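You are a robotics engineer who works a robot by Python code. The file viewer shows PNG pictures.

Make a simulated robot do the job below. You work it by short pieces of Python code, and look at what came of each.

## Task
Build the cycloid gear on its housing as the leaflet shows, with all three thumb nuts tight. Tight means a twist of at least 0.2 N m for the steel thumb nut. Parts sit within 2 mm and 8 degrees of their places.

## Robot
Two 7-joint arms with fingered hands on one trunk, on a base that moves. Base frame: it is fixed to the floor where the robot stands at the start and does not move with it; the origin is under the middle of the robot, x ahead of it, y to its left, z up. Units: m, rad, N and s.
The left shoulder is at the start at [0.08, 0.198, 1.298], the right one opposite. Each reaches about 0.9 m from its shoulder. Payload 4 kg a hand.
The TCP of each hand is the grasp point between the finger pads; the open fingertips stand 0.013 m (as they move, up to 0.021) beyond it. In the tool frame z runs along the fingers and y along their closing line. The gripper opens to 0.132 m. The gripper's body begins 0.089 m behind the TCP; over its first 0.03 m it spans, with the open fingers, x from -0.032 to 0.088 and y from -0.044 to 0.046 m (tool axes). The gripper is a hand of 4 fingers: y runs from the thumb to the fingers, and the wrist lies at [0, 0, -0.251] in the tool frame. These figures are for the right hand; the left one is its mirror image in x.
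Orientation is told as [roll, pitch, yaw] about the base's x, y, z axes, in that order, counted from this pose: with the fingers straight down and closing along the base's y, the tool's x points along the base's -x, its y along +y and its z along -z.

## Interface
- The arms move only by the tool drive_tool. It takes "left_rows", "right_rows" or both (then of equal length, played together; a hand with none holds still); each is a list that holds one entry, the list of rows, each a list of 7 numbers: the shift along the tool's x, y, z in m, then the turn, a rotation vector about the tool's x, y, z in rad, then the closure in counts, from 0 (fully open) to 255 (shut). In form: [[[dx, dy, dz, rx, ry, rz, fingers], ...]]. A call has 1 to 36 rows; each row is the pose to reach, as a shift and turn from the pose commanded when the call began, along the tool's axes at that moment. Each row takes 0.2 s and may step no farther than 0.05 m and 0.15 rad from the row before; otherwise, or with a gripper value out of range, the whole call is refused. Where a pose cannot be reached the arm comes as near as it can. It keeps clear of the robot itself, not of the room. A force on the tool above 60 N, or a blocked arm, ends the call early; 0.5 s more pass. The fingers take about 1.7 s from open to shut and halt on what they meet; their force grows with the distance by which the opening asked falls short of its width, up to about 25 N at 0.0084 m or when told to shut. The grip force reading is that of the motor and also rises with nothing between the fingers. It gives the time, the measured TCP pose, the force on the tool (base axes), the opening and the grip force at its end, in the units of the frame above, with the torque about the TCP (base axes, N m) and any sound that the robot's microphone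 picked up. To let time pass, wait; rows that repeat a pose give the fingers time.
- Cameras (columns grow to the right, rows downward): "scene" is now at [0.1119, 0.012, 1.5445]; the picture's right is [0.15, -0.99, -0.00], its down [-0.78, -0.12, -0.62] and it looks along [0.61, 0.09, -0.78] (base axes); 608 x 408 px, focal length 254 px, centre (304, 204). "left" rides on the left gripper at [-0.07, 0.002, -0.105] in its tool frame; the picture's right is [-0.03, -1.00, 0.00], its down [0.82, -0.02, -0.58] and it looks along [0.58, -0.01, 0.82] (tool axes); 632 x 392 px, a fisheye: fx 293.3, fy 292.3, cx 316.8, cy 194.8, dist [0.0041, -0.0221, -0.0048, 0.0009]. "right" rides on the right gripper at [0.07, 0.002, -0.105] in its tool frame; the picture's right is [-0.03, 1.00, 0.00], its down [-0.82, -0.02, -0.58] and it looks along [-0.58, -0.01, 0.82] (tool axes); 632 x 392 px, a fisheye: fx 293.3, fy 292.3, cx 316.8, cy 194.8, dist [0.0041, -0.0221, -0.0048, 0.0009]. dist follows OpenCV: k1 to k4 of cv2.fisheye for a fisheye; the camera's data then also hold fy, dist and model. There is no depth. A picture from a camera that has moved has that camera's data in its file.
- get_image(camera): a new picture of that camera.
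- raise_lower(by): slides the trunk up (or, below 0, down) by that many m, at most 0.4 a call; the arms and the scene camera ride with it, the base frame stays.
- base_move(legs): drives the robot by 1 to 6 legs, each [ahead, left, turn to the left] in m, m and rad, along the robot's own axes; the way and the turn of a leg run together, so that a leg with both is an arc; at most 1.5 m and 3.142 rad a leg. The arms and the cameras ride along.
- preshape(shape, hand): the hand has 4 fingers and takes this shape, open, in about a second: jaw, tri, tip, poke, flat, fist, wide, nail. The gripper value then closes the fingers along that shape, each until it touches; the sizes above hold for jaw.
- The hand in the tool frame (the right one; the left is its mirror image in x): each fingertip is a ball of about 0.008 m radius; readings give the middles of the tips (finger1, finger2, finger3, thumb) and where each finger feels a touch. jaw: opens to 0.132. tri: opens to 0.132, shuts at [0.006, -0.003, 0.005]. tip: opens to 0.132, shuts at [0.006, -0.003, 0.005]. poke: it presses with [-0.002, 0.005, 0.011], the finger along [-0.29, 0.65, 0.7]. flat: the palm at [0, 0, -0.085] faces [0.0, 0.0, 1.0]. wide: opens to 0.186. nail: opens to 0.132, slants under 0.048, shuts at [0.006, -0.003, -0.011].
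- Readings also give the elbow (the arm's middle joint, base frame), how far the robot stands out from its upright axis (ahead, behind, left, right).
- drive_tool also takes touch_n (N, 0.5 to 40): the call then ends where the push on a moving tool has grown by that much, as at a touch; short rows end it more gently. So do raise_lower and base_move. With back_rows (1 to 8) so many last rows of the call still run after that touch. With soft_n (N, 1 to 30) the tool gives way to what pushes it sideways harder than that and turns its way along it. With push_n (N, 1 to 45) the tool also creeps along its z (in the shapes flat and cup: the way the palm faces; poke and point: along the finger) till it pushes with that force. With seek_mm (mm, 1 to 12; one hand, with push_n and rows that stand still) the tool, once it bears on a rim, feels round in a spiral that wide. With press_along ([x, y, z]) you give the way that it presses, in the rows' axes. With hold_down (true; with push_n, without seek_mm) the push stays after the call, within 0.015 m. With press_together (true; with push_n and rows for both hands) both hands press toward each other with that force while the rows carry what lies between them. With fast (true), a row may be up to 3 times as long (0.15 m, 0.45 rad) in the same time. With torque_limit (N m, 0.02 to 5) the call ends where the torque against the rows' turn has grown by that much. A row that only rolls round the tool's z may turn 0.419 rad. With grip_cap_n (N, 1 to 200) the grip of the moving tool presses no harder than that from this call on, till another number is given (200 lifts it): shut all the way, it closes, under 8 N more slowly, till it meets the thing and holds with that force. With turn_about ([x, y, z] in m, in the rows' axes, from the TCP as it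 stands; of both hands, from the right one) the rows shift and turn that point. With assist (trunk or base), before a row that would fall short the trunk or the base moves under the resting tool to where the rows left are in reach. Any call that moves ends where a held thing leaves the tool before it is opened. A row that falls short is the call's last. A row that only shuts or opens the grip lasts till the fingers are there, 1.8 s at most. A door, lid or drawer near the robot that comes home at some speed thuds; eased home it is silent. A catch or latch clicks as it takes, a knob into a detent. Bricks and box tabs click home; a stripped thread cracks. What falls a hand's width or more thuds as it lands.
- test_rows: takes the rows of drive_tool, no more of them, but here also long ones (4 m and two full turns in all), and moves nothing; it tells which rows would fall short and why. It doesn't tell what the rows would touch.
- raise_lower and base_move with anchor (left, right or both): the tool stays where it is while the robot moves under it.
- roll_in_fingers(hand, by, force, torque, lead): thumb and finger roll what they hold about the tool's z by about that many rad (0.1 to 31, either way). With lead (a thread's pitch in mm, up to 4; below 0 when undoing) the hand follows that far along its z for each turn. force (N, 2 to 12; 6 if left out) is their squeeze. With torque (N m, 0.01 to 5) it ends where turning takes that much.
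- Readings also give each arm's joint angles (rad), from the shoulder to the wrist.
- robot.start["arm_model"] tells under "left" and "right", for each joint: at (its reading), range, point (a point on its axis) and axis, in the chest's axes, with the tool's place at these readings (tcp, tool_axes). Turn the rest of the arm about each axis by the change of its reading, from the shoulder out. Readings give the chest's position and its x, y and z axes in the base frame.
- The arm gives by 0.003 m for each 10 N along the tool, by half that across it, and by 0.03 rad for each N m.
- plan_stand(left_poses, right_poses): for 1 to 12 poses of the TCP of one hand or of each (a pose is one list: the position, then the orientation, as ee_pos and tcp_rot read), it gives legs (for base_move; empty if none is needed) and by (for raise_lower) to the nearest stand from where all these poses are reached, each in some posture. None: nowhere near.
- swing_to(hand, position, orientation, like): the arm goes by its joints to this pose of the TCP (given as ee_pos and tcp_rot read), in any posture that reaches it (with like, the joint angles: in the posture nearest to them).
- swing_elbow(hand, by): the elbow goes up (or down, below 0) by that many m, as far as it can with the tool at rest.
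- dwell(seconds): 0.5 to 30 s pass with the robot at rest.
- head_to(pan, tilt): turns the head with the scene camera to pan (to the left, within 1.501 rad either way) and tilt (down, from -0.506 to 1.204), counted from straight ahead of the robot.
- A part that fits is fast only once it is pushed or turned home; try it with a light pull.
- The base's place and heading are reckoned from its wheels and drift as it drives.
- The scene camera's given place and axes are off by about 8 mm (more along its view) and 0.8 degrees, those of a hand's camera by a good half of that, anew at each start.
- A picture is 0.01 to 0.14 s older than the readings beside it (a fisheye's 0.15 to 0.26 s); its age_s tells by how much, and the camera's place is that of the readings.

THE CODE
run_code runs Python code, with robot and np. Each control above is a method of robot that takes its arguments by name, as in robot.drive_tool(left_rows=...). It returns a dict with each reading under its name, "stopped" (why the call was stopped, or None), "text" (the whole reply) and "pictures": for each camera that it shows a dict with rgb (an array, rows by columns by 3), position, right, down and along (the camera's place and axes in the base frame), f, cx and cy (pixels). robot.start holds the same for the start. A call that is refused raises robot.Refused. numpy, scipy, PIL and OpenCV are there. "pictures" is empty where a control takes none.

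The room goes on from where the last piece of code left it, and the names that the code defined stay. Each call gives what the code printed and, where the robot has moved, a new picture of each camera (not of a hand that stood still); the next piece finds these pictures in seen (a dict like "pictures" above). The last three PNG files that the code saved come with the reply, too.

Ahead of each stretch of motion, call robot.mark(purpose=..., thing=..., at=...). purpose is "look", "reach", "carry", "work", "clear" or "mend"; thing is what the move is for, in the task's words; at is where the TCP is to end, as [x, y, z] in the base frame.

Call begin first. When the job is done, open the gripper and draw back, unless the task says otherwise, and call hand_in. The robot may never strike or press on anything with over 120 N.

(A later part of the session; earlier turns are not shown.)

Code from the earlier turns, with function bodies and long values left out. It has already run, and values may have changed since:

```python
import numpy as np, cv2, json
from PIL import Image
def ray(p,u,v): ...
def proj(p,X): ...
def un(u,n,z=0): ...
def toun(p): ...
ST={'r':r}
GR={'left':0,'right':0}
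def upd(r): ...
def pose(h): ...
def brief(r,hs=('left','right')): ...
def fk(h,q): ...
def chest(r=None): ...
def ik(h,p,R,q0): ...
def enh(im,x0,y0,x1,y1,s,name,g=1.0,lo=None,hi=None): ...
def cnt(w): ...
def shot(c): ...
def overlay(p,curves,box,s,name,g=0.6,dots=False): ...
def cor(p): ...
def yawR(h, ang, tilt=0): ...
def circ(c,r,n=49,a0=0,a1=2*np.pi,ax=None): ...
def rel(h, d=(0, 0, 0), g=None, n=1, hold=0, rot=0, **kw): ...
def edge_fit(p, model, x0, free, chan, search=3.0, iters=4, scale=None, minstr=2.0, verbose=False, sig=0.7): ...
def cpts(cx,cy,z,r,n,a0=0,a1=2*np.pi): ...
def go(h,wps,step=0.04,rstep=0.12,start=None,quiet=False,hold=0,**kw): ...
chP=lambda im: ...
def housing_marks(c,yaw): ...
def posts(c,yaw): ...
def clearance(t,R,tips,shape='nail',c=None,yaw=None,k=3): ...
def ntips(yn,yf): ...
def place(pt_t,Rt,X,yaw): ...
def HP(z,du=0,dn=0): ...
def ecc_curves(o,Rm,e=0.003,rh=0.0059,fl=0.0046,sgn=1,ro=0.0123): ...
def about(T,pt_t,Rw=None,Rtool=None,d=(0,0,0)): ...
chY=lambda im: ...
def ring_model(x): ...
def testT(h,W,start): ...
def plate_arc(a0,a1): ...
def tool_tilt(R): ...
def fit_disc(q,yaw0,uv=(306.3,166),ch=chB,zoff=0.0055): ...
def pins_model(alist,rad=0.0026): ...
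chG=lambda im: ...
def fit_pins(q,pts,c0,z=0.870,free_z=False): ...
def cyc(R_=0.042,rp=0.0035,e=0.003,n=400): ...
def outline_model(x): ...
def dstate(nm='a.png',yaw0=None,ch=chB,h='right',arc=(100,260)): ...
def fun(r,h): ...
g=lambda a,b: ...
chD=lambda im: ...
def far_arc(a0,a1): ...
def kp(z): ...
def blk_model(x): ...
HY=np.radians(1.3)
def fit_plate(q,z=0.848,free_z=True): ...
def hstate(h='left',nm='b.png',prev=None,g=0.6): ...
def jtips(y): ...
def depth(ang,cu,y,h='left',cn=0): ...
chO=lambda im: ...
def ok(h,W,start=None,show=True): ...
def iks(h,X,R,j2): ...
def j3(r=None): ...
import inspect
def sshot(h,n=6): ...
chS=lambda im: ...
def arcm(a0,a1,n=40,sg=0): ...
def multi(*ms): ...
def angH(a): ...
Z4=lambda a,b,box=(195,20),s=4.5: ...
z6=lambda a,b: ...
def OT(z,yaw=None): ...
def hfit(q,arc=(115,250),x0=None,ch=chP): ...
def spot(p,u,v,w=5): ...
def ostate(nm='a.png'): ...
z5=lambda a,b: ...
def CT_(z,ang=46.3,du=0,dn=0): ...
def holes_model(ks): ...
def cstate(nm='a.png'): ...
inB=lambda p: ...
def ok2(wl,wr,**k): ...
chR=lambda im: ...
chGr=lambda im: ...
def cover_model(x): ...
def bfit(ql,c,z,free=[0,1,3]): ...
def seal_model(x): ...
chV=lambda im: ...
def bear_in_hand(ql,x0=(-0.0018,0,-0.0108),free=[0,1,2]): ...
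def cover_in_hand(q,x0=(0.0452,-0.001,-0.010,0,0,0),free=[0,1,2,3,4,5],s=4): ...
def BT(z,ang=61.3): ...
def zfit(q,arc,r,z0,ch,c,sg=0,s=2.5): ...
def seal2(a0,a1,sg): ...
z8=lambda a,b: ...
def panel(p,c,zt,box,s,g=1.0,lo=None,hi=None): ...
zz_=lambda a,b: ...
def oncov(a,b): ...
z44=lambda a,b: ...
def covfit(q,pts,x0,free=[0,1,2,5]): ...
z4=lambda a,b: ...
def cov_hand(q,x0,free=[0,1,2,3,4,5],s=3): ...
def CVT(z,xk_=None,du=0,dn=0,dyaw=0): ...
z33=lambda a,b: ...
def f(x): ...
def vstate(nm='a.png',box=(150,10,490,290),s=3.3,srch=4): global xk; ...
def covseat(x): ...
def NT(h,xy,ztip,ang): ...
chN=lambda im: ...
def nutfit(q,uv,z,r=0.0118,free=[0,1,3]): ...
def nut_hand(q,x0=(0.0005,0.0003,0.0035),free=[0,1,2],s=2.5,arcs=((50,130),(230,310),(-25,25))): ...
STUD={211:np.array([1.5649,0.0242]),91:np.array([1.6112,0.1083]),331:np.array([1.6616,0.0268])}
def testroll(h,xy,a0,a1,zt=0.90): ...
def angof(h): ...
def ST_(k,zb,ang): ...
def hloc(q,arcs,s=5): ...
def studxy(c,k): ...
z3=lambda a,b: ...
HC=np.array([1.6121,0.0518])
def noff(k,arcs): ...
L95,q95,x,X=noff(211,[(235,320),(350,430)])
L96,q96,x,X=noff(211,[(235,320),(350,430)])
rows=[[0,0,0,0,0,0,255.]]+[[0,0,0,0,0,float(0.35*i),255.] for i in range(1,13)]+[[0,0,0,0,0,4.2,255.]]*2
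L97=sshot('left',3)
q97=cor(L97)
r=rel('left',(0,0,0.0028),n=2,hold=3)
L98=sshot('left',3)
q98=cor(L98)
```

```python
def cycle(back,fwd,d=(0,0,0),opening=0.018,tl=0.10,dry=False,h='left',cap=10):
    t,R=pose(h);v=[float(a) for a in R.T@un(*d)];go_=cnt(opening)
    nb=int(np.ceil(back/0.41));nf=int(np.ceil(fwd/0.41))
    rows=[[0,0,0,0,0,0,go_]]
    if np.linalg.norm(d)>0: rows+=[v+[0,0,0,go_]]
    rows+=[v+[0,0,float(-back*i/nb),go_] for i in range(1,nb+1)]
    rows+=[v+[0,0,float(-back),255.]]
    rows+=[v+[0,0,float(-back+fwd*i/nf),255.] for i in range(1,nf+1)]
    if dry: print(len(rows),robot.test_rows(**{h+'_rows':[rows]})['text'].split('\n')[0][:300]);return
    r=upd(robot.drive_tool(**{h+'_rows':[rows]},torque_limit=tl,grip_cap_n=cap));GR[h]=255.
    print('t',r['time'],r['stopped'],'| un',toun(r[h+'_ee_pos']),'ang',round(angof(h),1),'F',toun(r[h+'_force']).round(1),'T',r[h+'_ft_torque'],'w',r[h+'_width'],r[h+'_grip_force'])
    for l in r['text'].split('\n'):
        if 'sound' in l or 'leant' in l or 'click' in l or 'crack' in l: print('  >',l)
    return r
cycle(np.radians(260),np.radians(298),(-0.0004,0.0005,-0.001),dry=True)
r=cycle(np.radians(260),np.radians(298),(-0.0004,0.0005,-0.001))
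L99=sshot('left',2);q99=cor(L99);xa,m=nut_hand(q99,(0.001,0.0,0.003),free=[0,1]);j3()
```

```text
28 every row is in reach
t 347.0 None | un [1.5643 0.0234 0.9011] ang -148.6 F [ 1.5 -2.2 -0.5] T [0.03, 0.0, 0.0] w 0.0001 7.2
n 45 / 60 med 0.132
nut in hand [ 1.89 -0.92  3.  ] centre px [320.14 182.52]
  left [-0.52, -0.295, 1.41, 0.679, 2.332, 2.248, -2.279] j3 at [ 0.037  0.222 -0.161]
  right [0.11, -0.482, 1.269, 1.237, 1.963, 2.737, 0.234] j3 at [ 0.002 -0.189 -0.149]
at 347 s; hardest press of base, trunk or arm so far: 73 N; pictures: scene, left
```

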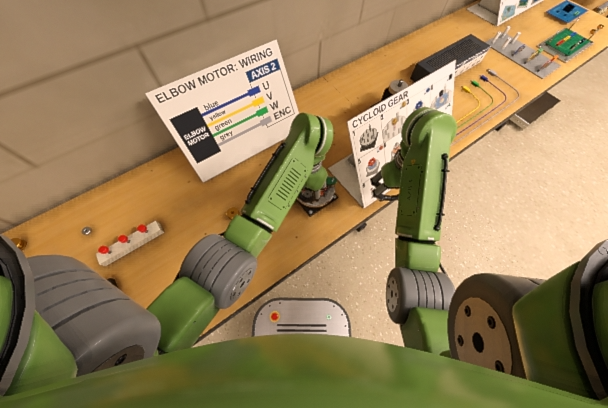

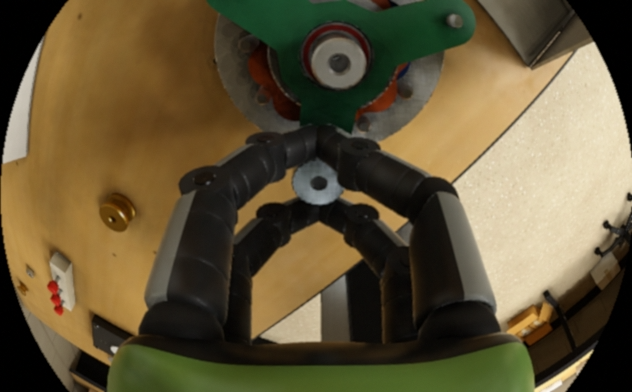

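```python
def nut_z(q,k,x,px):
    s=studxy(x,k);o,d=ray(q,*px);o=toun(o);d=toun(d);lam=((s-o[:2])@d[:2])/(d[:2]@d[:2]);P=o+lam*d;return P[2],np.linalg.norm(P[:2]-s)
for nm_,q_,arcs,px in (('on tip',q96,[(235,320),(350,430)],(317.48,180.1)),('1 stroke',q98,[(130,190),(255,310)],(319.5,182.15)),('2 strokes',q99,[(125,190),(235,300)],(320.14,182.52))):
    x=hloc(q_,arcs);print(nm_,x[:2],nut_z(q_,211,x,px),toun(q_['T'][0]))
overlay(q99,[proj(q99,c) for c in housing_marks(x[:2],HY)],(200,0,480,230),4,'a.png',dots=True)
```

```text
n 73 / 82 med 0.14
on tip [1.6111 0.051 ] (np.float64(0.8995491261236526), np.float64(0.0012392975905561353)) [1.5642 0.0221 0.9024]
n 45 / 57 med 0.129
1 stroke [1.6115 0.0511] (np.float64(0.900967099004725), np.float64(0.0010089009299820981)) [1.564  0.0214 0.9006]
n 55 / 64 med 0.234
2 strokes [1.6143 0.0469] (np.float64(0.899118446072974), np.float64(0.0047635204879353885)) [1.5639 0.0228 0.9002]
at 347 s; hardest press of base, trunk or arm so far: 73 N; pictures: a.png
```

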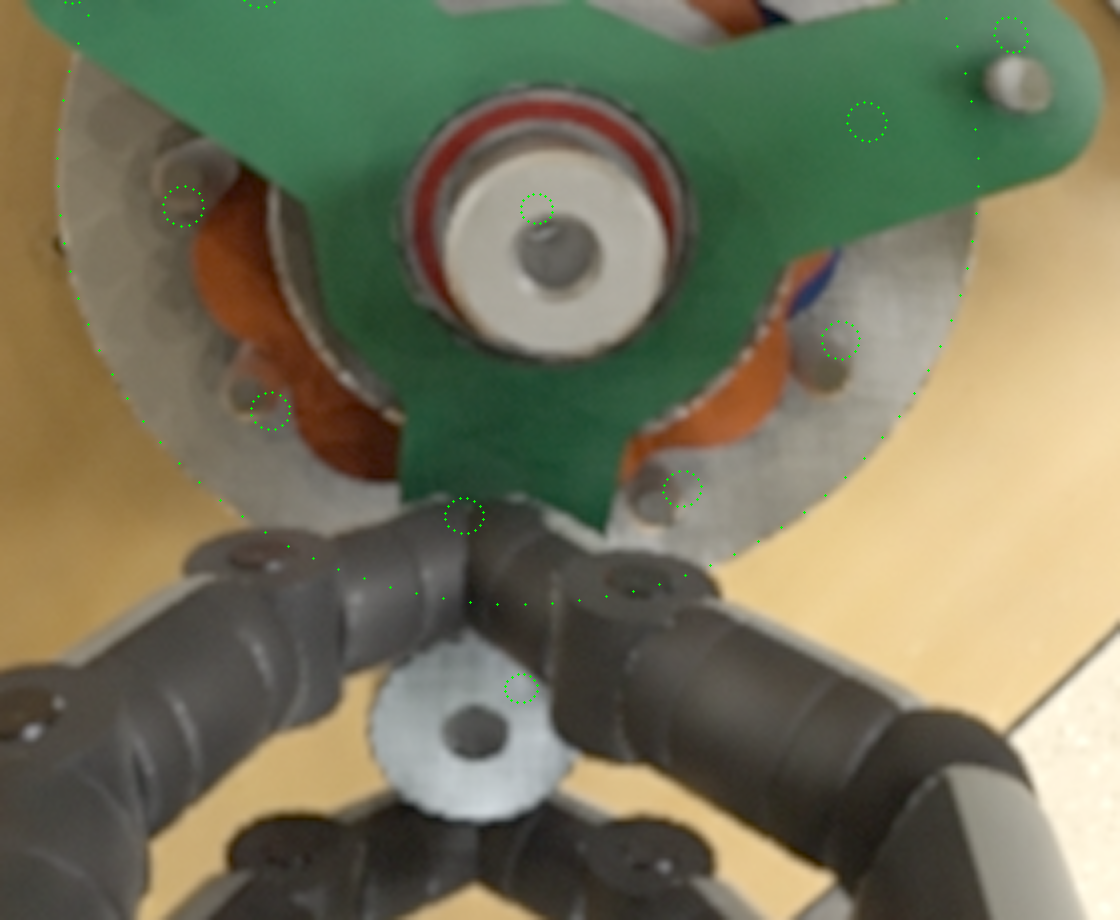

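```python
def runs(n,xy,z0,a_hi=132,a_lo=-118,h='left',zmin=0.8977,tl=0.10):
    for i in range(n):
        P=toun(pose(h)[0]);zt=max(zmin,z0-0.0007*i)
        d=(0.5*(xy[0]-P[0]),0.5*(xy[1]-P[1]),0.7*(zt-P[2]))
        a=angof(h)
        while a>a_lo+180+90: a-=360
        r=cycle(np.radians(a_hi-a),np.radians(a_hi-a_lo),d,h=h,tl=tl)
        if r['stopped']: break
    return r
r=runs(4,(1.5642,0.0222),0.9003);j3()
r=upd(robot.dwell(seconds=0.5));fun(r,'left')
L100=sshot('left',2);q100=cor(L100);xa,m=nut_hand(q100,(0.001,0.0,0.003),free=[0,1])
x=hloc(q100,[(130,190),(255,310)]);print(x[:2],nut_z(q100,211,x,proj(q100,q100['T'][0]+q100['T'][1]@xa)[0]),toun(q100['T'][0]))
Image.fromarray(np.hstack([enh(L98['rgb'],275,135,360,225,6,None,0.7),enh(L100['rgb'],275,135,360,225,6,None,0.7)])).save('a.png')
```

```text
t 354.1 None | un [1.5643 0.0231 0.9009] ang -117.9 F [-0.6  1.3  0.2] T [0.0, -0.01, 0.04] w 0.0001 5.2
t 358.5 stopped in row 14 (left hand): the force on the tool passed its limit at 62 N (the readings are from after the stop); the commanded pose is now the measured one | un [ 1.5806 -0.0039  0.9017] ang 120.7 F [0.7 1.9 0.3] T [-0.11, 0.04, 0.03] w 0.0185 0.2
  left [-0.548, 0.08, 0.527, 1.466, 1.906, 2.866, 1.995] j3 at [ 0.091  0.191 -0.167]
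  right [0.105, -0.483, 1.269, 1.239, 1.96, 2.738, 0.236] j3 at [ 0.002 -0.189 -0.149]
F un [ 3.342   0.2093 -0.14  ] T un [-0.0141 -0.0174  0.02  ]
n 34 / 60 med 0.434
nut in hand [ 1.22 -1.01  3.  ] centre px [320.38 181.34]
n 46 / 57 med 0.127
[1.6122 0.051 ] (np.float64(0.8462961550810798), np.float64(0.0030221499796536672)) [ 1.5801 -0.0045  0.9004]
at 359 s; hardest force stop 62 N; hardest press of base, trunk or arm so far: 73 N; pictures: scene, right, left, a.png
```

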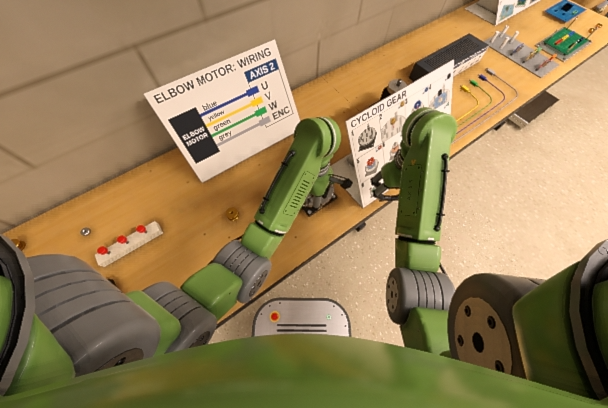

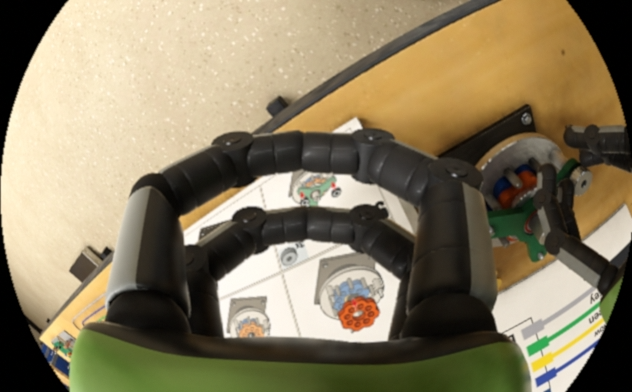

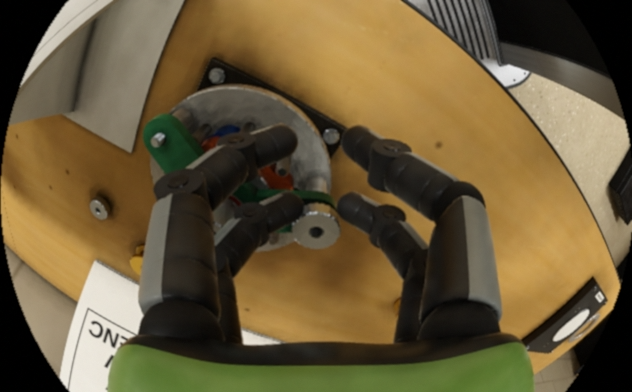

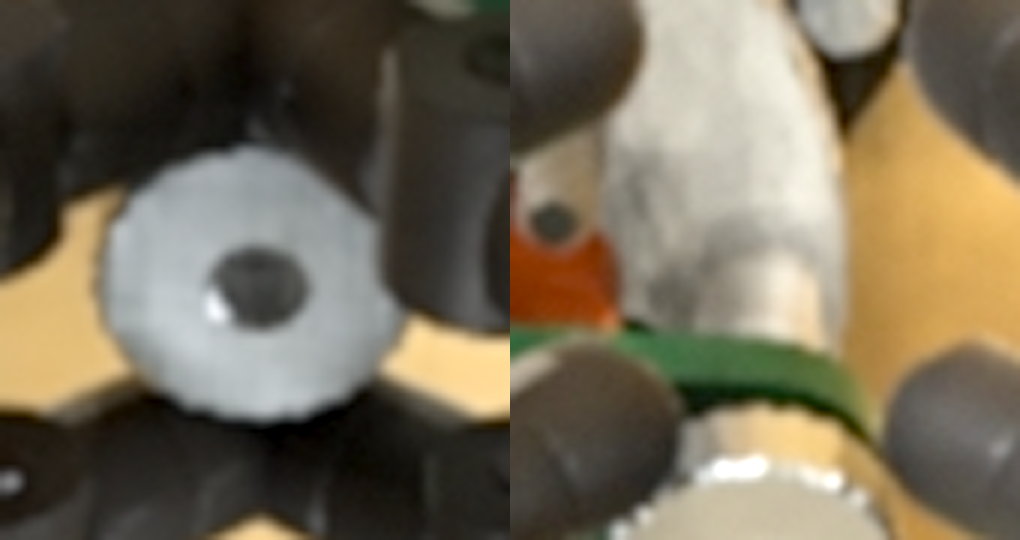

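```python
print(r['text'])
print(json.dumps(robot.start['arm_model']['left'],indent=None))
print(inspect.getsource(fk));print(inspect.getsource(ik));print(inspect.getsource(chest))
enh(L100['rgb'],120,60,440,300,3.6,'a.png',0.7)
R100=shot('right');enh(R100['rgb'],450,90,632,310,5,'b.png',0.7)
```

```text
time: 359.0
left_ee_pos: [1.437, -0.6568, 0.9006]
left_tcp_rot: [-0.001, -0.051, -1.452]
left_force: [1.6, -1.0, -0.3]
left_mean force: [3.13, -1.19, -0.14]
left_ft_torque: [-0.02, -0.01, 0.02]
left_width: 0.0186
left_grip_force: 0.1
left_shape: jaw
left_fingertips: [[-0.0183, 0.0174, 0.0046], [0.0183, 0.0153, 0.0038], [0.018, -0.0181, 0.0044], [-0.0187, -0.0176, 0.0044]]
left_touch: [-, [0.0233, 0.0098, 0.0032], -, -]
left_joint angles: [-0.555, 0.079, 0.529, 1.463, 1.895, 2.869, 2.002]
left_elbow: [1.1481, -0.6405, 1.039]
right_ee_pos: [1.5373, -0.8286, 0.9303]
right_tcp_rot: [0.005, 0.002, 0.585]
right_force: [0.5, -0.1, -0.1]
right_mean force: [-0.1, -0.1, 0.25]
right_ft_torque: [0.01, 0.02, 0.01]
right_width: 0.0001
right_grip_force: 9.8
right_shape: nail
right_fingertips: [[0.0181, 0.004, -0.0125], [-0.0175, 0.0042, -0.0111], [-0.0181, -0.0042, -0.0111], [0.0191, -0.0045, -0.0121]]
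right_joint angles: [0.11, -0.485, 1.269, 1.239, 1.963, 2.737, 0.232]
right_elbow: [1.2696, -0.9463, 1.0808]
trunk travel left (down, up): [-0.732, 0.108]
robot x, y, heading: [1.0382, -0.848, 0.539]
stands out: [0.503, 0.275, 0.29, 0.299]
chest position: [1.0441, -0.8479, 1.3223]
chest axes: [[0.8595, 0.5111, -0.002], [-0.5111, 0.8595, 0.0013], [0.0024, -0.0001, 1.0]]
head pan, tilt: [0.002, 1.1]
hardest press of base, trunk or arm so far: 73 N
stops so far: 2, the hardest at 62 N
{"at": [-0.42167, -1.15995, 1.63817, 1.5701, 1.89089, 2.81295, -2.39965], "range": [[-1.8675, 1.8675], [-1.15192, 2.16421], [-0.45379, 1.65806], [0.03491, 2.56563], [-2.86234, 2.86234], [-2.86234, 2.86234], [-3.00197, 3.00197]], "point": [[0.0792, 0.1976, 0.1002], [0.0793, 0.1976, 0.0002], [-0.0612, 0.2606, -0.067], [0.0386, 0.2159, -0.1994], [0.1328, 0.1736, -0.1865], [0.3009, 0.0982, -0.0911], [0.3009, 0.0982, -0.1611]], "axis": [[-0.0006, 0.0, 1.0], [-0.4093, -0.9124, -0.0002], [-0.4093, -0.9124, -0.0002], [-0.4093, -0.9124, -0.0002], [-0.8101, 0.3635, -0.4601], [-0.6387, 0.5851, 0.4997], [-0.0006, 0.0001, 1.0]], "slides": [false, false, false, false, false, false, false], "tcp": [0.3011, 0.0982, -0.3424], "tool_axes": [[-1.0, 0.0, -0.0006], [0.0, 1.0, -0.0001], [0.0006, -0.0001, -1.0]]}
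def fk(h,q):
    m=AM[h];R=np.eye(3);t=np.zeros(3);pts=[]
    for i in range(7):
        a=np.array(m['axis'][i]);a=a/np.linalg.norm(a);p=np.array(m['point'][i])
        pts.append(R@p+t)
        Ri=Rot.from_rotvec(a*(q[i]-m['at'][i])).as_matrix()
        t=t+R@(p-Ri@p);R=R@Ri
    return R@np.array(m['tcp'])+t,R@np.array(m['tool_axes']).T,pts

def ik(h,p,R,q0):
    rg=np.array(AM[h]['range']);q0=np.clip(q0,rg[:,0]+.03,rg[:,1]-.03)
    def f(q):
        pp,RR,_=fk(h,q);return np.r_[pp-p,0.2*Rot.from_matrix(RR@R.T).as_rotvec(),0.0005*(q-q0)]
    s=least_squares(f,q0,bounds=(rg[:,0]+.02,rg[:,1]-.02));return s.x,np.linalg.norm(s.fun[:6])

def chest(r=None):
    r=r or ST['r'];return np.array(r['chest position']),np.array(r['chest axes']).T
at 359 s; hardest press of base, trunk or arm so far: 73 N; pictures: a.png, b.png
```

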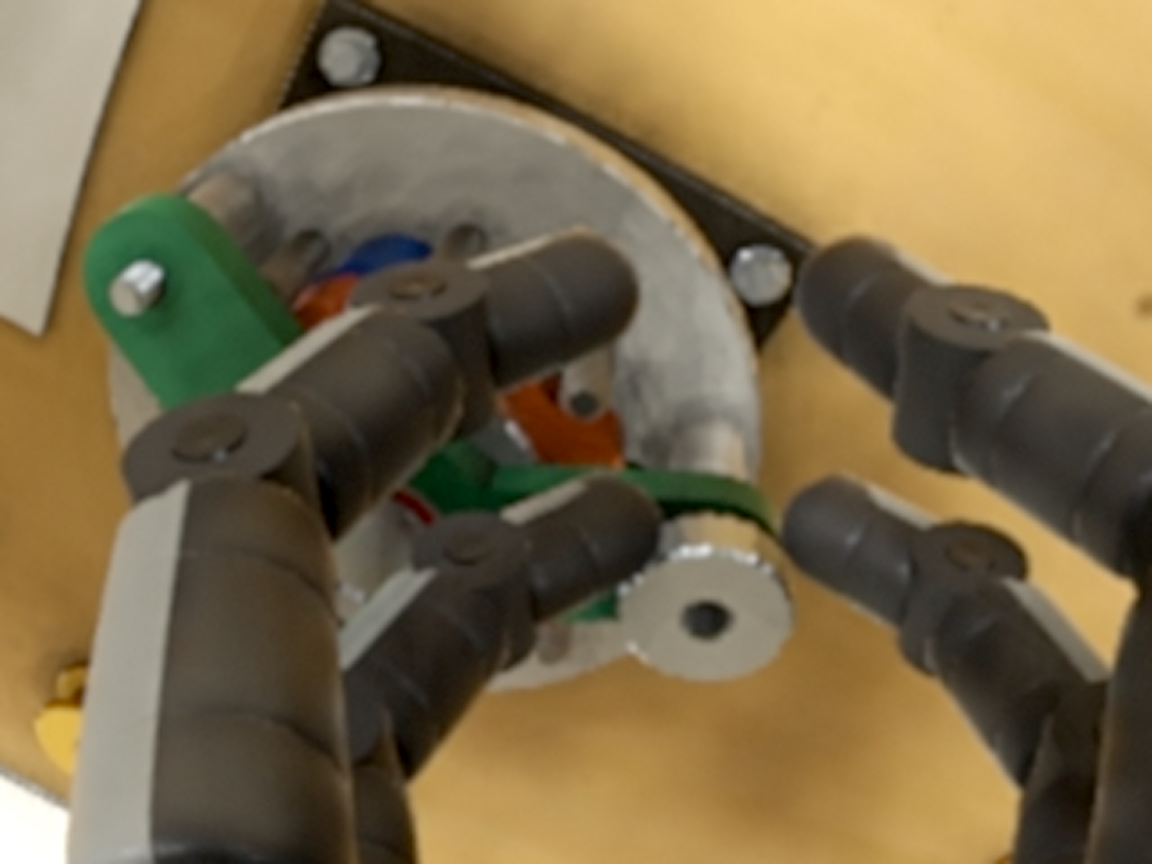

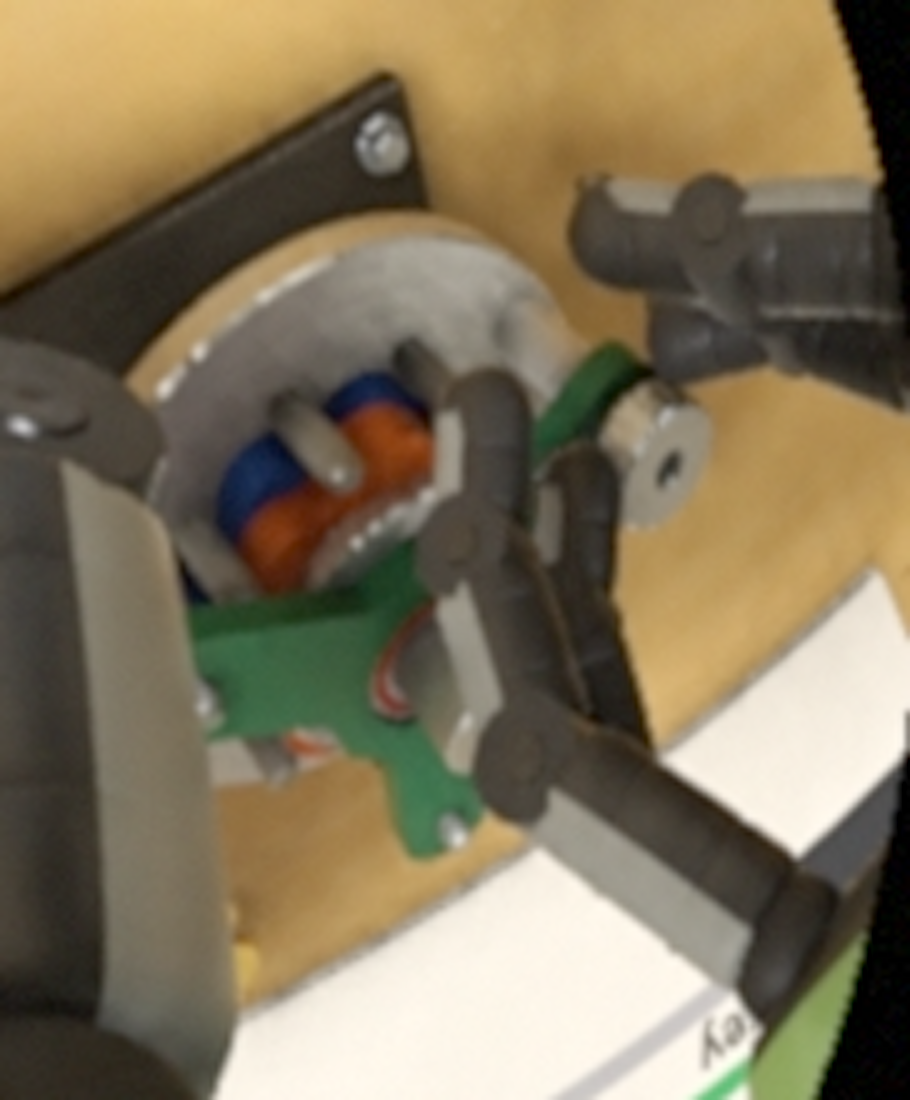

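```python
GR['left']=cnt(0.018)
q=cor(L100);x=hloc(q,[(240,320),(350,380)]);zz33=lambda a,b:np.array(Z4(a,b,(120,60),3.6));print(x[:2],nut_z(q,211,x,zz33(706,621)))
robot.mark(purpose='mend',thing='steel thumb nut',at=[float(v) for v in un(1.5642,0.0222,0.90)])
r=upd(robot.raise_lower(by=0.07,touch_n=15));brief(r);j3();print(r['chest position'])
W=[(un(1.5642,0.0222,0.935),yawR('left',100),cnt(0.02)),(un(1.5642,0.0222,0.916),yawR('left',98),None,0.01)]
if ok('left',W):
    r=go('left',W,hold=2);j3()
    L101=sshot('left',3);q101=cor(L101);enh(L101['rgb'],120,30,440,270,3.6,'a.png',0.7)
```

```text
n 49 / 55 med 0.133
[1.6121 0.051 ] (np.float64(0.8989463314412922), np.float64(0.00042179787724693814))
t 363.8 stopped None
  left pos [1.4385, -0.6574, 0.9701] un [ 1.5816 -0.0044  0.9701] rot [-0.001, -0.051, -1.454] F [0.2, -0.4, 0.3] T [-0.02, -0.01, 0.01] w 0.0191 gf 0.1
  right pos [1.5377, -0.8264, 0.9992] un [ 1.7417 -0.1174  0.9992] rot [0.003, 0.003, 0.584] F [-0.3, -1.5, 0.0] T [0.01, 0.01, -0.01] w 0.0001 gf 10.5
  > hardest press of base, trunk or arm so far: 73 N
  > stops so far: 2, the hardest at 62 N
  left [-0.557, 0.051, 0.6, 1.412, 1.925, 2.838, 2.032] j3 at [ 0.087  0.193 -0.168]
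  right [0.11, -0.49, 1.292, 1.223, 1.96, 2.74, 0.23] j3 at [ 0.001 -0.189 -0.148]
[1.0427, -0.8473, 1.3888]
5 every row is in reach
t 365.6 stopped None
  left pos [1.433, -0.6256, 0.9171] un [1.5634 0.0223 0.9171] rot [-0.001, 0.001, -1.857] F [0.2, 0.1, -0.3] T [-0.02, 0.04, -0.04] w 0.0194 gf 0.1
  > left_mean force: [0.46, -0.43, -0.14]
  > right_mean force: [-0.2, -0.12, 0.31]
  > left joints allow a turn about the tool's z of: [5.061, -1.222]
  > hardest press of base, trunk or arm so far: 73 N
  > stops so far: 2, the hardest at 62 N
  left [-0.513, 0.052, 0.461, 1.41, 2.168, 2.485, 1.861] j3 at [ 0.087  0.193 -0.168]
  right [0.11, -0.485, 1.272, 1.234, 1.97, 2.73, 0.239] j3 at [ 0.002 -0.189 -0.148]
at 366 s; hardest press of base, trunk or arm so far: 73 N; pictures: scene, right, left, a.png
```

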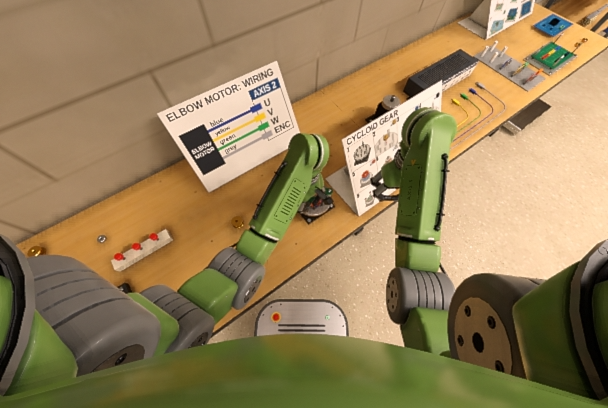

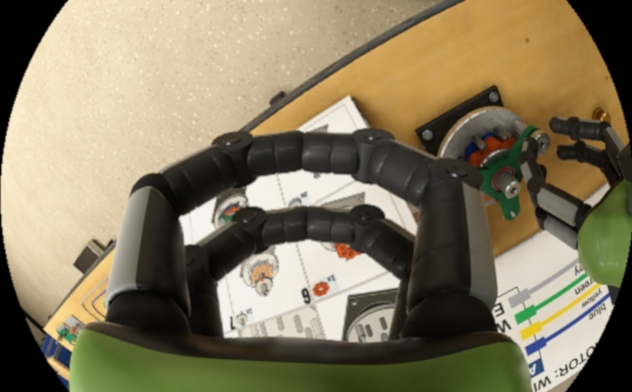

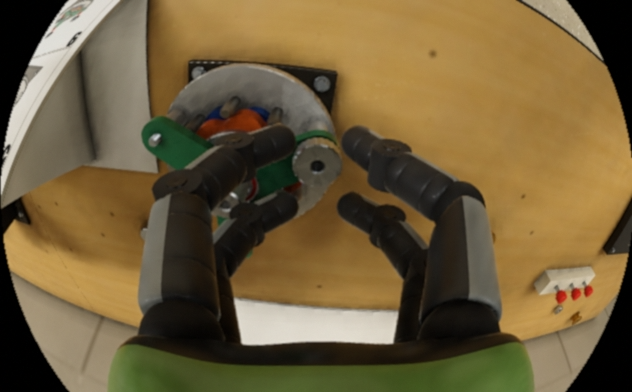

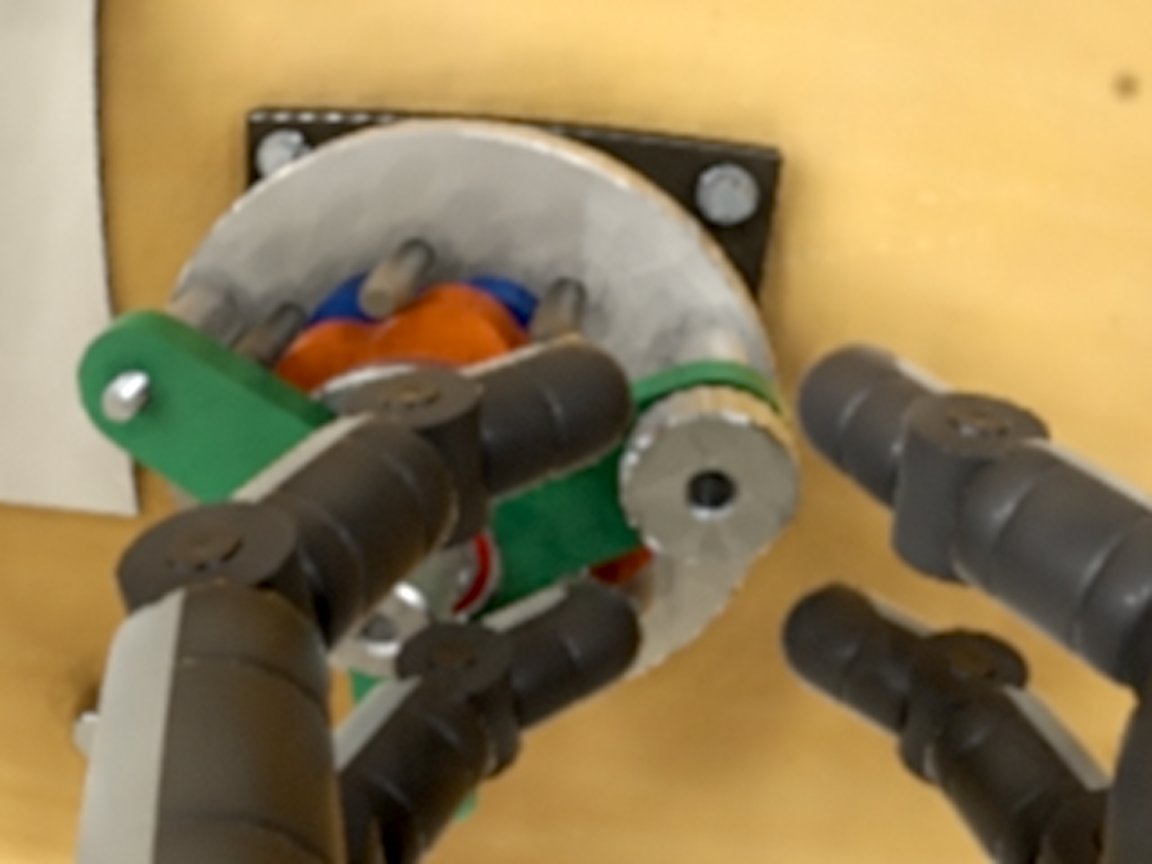

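```python
p=sshot('left',4);q=cor(p);t,R=q['T']
print(toun(t),angof('left'),ST['r']['left_joint angles'],ST['r']['left_width'])
from PIL import Image
Image.fromarray(np.clip(p['rgb'],0,255).astype(np.uint8)).resize((1264,784),Image.LANCZOS).save('a.png')
ps=shot('scene');Image.fromarray(ps['rgb']).resize((1216,816),Image.LANCZOS).save('b.png')
print(STUD,HC,HY)
am=robot.start['arm_model']['left'];print([ (j['range']) for j in am['joints']] if 'joints' in am else am)
```

```text
[1.5634 0.0218 0.9164] 98.00173744420614 [-0.513, 0.052, 0.461, 1.41, 2.168, 2.485, 1.861] 0.0194
{211: array([1.5649, 0.0242]), 91: array([1.6112, 0.1083]), 331: array([1.6616, 0.0268])} [1.6121 0.0518] 0.022689280275926284
{'at': [-0.42167, -1.15995, 1.63817, 1.5701, 1.89089, 2.81295, -2.39965], 'range': [[-1.8675, 1.8675], [-1.15192, 2.16421], [-0.45379, 1.65806], [0.03491, 2.56563], [-2.86234, 2.86234], [-2.86234, 2.86234], [-3.00197, 3.00197]], 'point': [[0.0792, 0.1976, 0.1002], [0.0793, 0.1976, 0.0002], [-0.0612, 0.2606, -0.067], [0.0386, 0.2159, -0.1994], [0.1328, 0.1736, -0.1865], [0.3009, 0.0982, -0.0911], [0.3009, 0.0982, -0.1611]], 'axis': [[-0.0006, 0.0, 1.0], [-0.4093, -0.9124, -0.0002], [-0.4093, -0.9124, -0.0002], [-0.4093, -0.9124, -0.0002], [-0.8101, 0.3635, -0.4601], [-0.6387, 0.5851, 0.4997], [-0.0006, 0.0001, 1.0]], 'slides': [False, False, False, False, False, False, False], 'tcp': [0.3011, 0.0982, -0.3424], 'tool_axes': [[-1.0, 0.0, -0.0006], [0.0, 1.0, -0.0001], [0.0006, -0.0001, -1.0]]}
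at 366 s; hardest press of base, trunk or arm so far: 73 N; pictures: a.png, b.png
```

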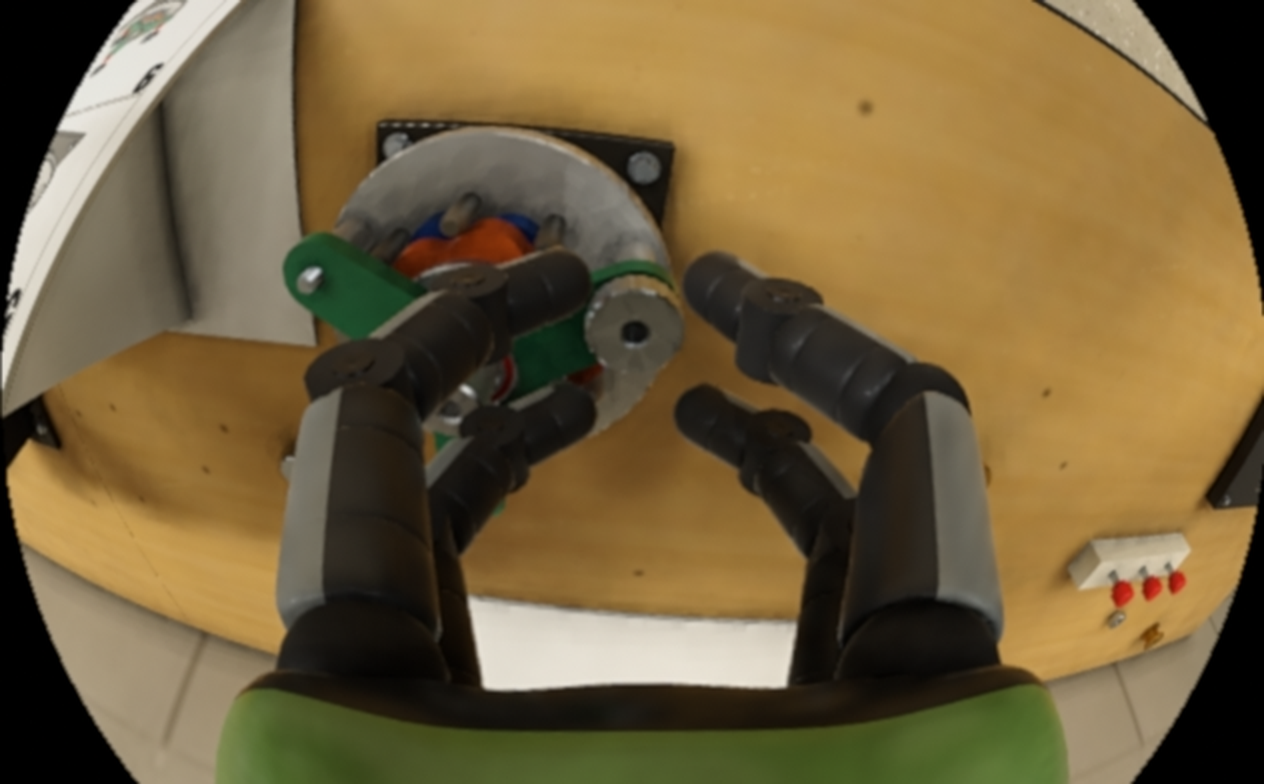

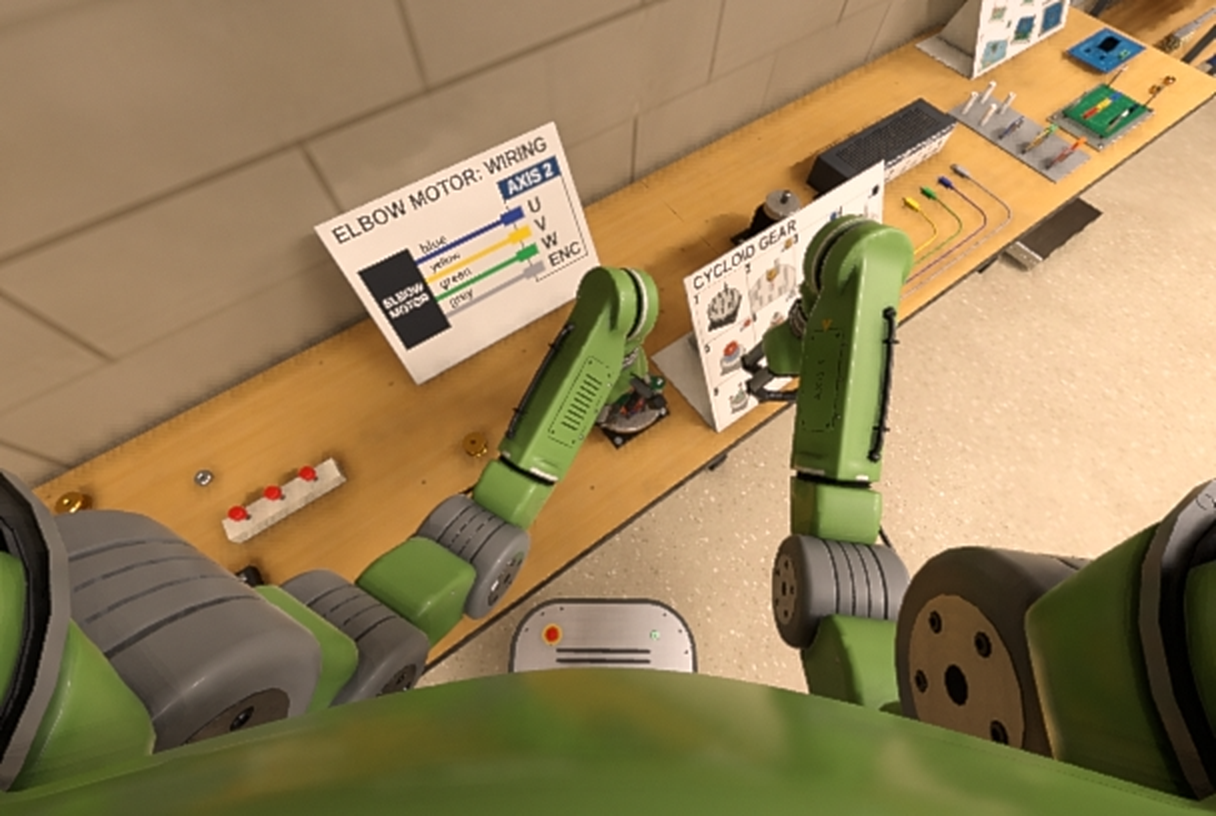

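```python
x=hloc(q,[(205,330)])
print('housing',x, 'stud',studxy(x,211))
zt,dd=nut_z(q,211,x,(317.2,165.7));print(zt,dd)
def nuttop(q,s,z0,free=[2]):
    def m(y):
        A=[cpts(y[0],y[1],y[2],y[3],20,np.radians(a),np.radians(b)) for a,b in ((-50,230),)]
        return np.vstack([a[0] for a in A]),np.vstack([a[1] for a in A]),np.zeros(20)
    return m
overlay(q,[proj(q,circ(un(*studxy(x,211),zt),0.0129))]+[proj(q,c) for c in housing_marks(x[:2],HY)],(130,40,400,240),4,'a.png',dots=True)
```

```text
n 51 / 62 med 0.263
housing [1.6109 0.0522 0.848  0.0656] stud [1.563  0.0231]
0.8984596451098301 0.0006043149499298704
at 366 s; hardest press of base, trunk or arm so far: 73 N; pictures: a.png
```

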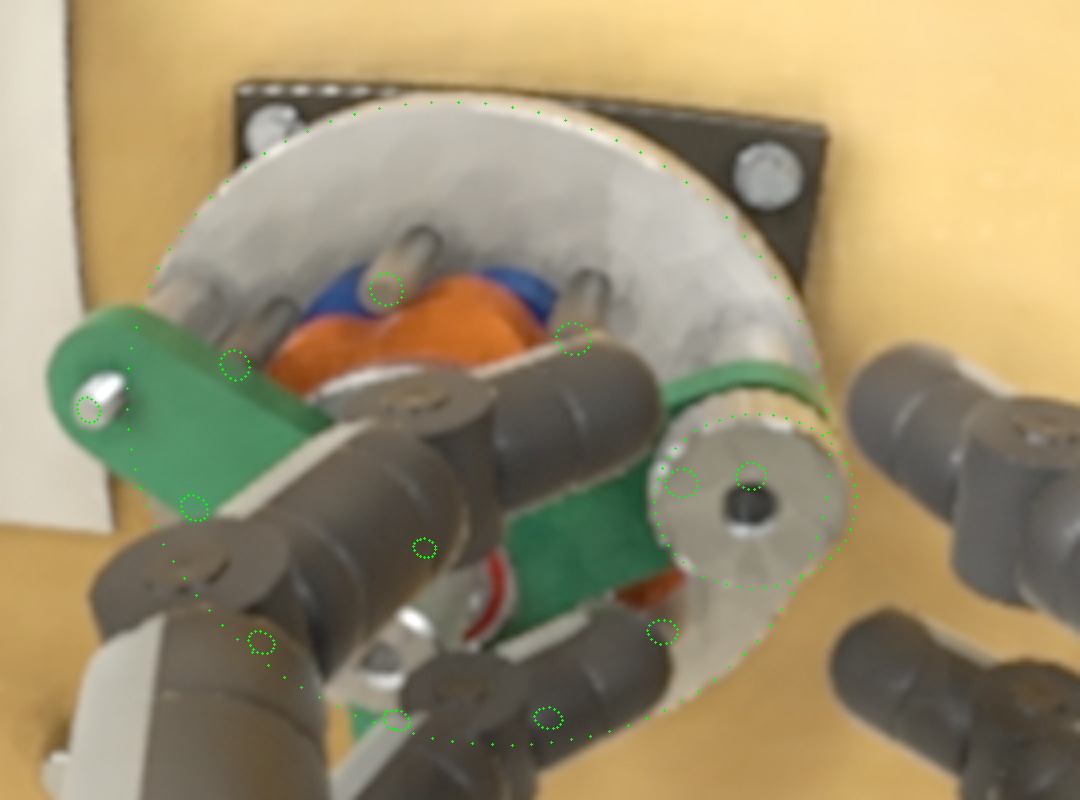

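```python
SB=np.array([1.5634,0.0231])
robot.mark(purpose='work',thing='thumb nut (run it down on its stud)',at=[float(a) for a in un(*SB,0.8985)])
W=[(un(*SB,0.8990),yawR('left',90),cnt(0.019),0.008)]
if ok('left',W):
    r=go('left',W,hold=2,touch_n=4)
    print(r['left_joint angles'])
    p=sshot('left',3);q=cor(p);x=hloc(q,[(205,330)]);print(x,studxy(x,211),toun(q['T'][0]))
    overlay(q,[proj(q,circ(un(*studxy(x,211),0.8985),0.0129))]+[proj(q,c) for c in housing_marks(x[:2],HY)],(130,40,400,260),4,'a.png',dots=True)
```

```text
3 every row is in reach
t 367.0 stopped None
  left pos [1.4329, -0.6257, 0.8996] un [1.5634 0.0221 0.8996] rot [-0.002, -0.001, -1.999] F [0.2, -0.3, 3.0] T [0.01, -0.07, 0.0] w 0.0191 gf 0.0
  > left_mean force: [0.85, 0.09, 1.85]
  > left_touch: [-, [0.0193, 0.0158, 0.0129], -, -]
  > right_mean force: [0.0, -0.49, 0.38]
  > left joints allow a turn about the tool's z of: [5.061, -1.222]
  > hardest press of base, trunk or arm so far: 73 N
  > stops so far: 2, the hardest at 62 N
[-0.511, 0.061, 0.426, 1.391, 2.231, 2.402, 1.777]
n 61 / 62 med 0.241
[1.6121 0.0521 0.848  0.0656] [1.5643 0.023 ] [1.5634 0.022  0.899 ]
at 367 s; hardest press of base, trunk or arm so far: 73 N; pictures: scene, left, a.png
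```

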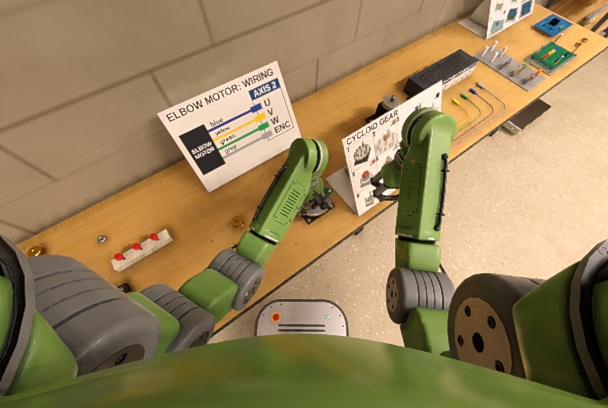

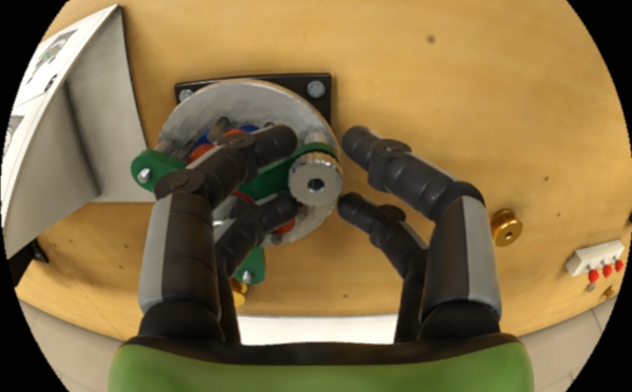

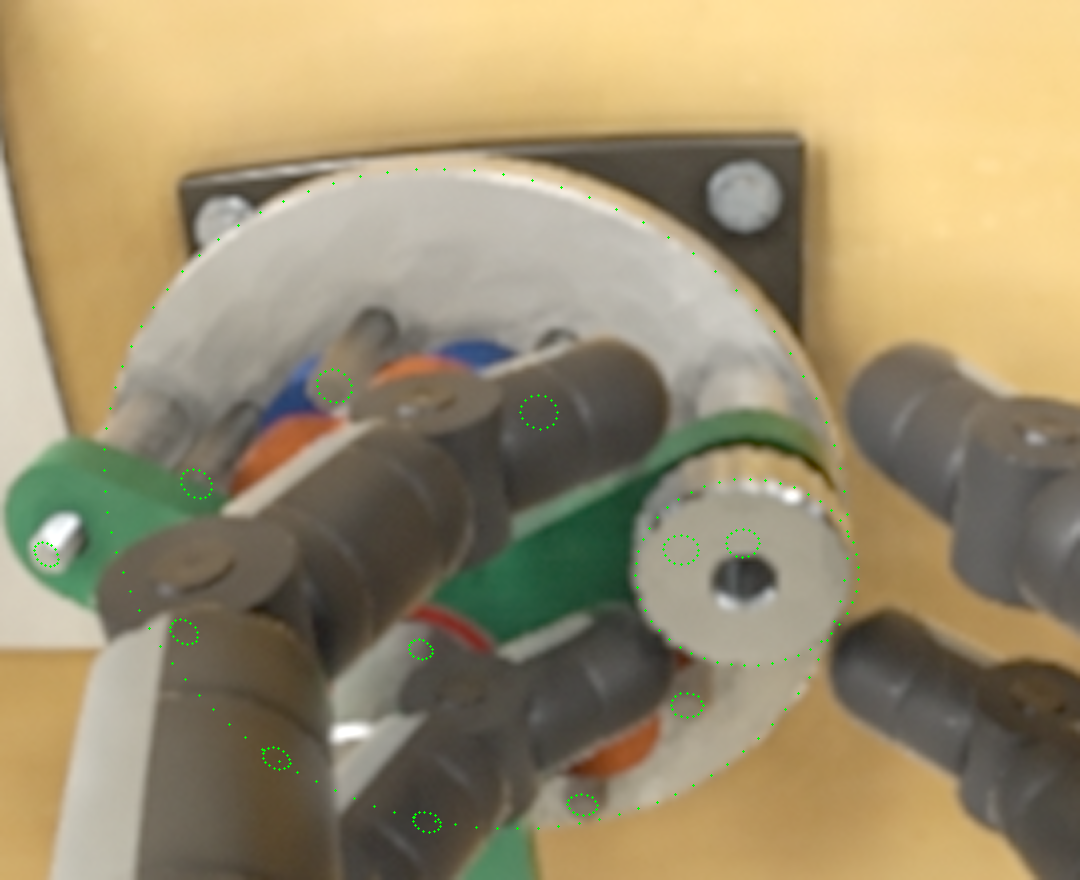

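```python
L106=p;q106=q
for qq in (q101,q106):
    x,E=edge_fit(qq,multi(arcm(185,335,75)),[HC[0],HC[1],0.848,0.0656],[0,1],chP,search=5,scale=[1e-3]*4)
    x2,E=edge_fit(qq,multi(arcm(185,335,75)),x,[0,1,2],chP,search=2,scale=[1e-3]*4,verbose=True);print(x,x2)
im=enh(q106['rgb'],120,110,360,300,5,None,0.6,0,None);Image.fromarray(im).save('a.png')
print(ST['r']['text'])
```

```text
n 56 / 75 med 0.258
[1.6108 0.0522 0.848  0.0656] [1.6107 0.0521 0.8483 0.0656]
n 72 / 75 med 0.243
[1.6119 0.0521 0.848  0.0656] [1.6117 0.052  0.8489 0.0656]
time: 367.0
left_ee_pos: [1.4329, -0.6257, 0.8996]
left_tcp_rot: [-0.002, -0.001, -1.999]
left_force: [0.2, -0.3, 3.0]
left_mean force: [0.85, 0.09, 1.85]
left_ft_torque: [0.01, -0.07, 0.0]
left_width: 0.0191
left_grip_force: 0.0
left_shape: jaw
left_fingertips: [[-0.0182, 0.0164, 0.0054], [0.0179, 0.0164, 0.0041], [0.018, -0.0181, 0.0044], [-0.0187, -0.0176, 0.0044]]
left_touch: [-, [0.0193, 0.0158, 0.0129], -, -]
left_joint angles: [-0.511, 0.061, 0.426, 1.391, 2.231, 2.402, 1.777]
left_elbow: [1.1272, -0.6356, 1.0942]
right_ee_pos: [1.5376, -0.8264, 0.9992]
right_tcp_rot: [0.002, 0.0, 0.584]
right_force: [-0.6, 0.9, -0.1]
right_mean force: [0.0, -0.49, 0.38]
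right_ft_torque: [0.0, -0.01, -0.01]
right_width: 0.0001
right_grip_force: 10.3
right_shape: nail
right_fingertips: [[0.0181, 0.004, -0.0125], [-0.0175, 0.0042, -0.0111], [-0.0181, -0.0042, -0.0111], [0.0191, -0.0045, -0.0121]]
right_joint angles: [0.11, -0.483, 1.271, 1.234, 1.97, 2.728, 0.241]
right_elbow: [1.273, -0.9483, 1.1502]
left joints allow a turn about the tool's z of: [5.061, -1.222]
trunk travel left (down, up): [-0.802, 0.038]
robot x, y, heading: [1.0383, -0.8482, 0.539]
stands out: [0.506, 0.275, 0.289, 0.299]
chest position: [1.0444, -0.8467, 1.3937]
chest axes: [[0.8597, 0.5107, -0.0016], [-0.5107, 0.8597, 0.0006], [0.0017, 0.0003, 1.0]]
head pan, tilt: [0.002, 1.1]
hardest press of base, trunk or arm so far: 73 N
stops so far: 2, the hardest at 62 N
at 367 s; hardest press of base, trunk or arm so far: 73 N; pictures: a.png
```

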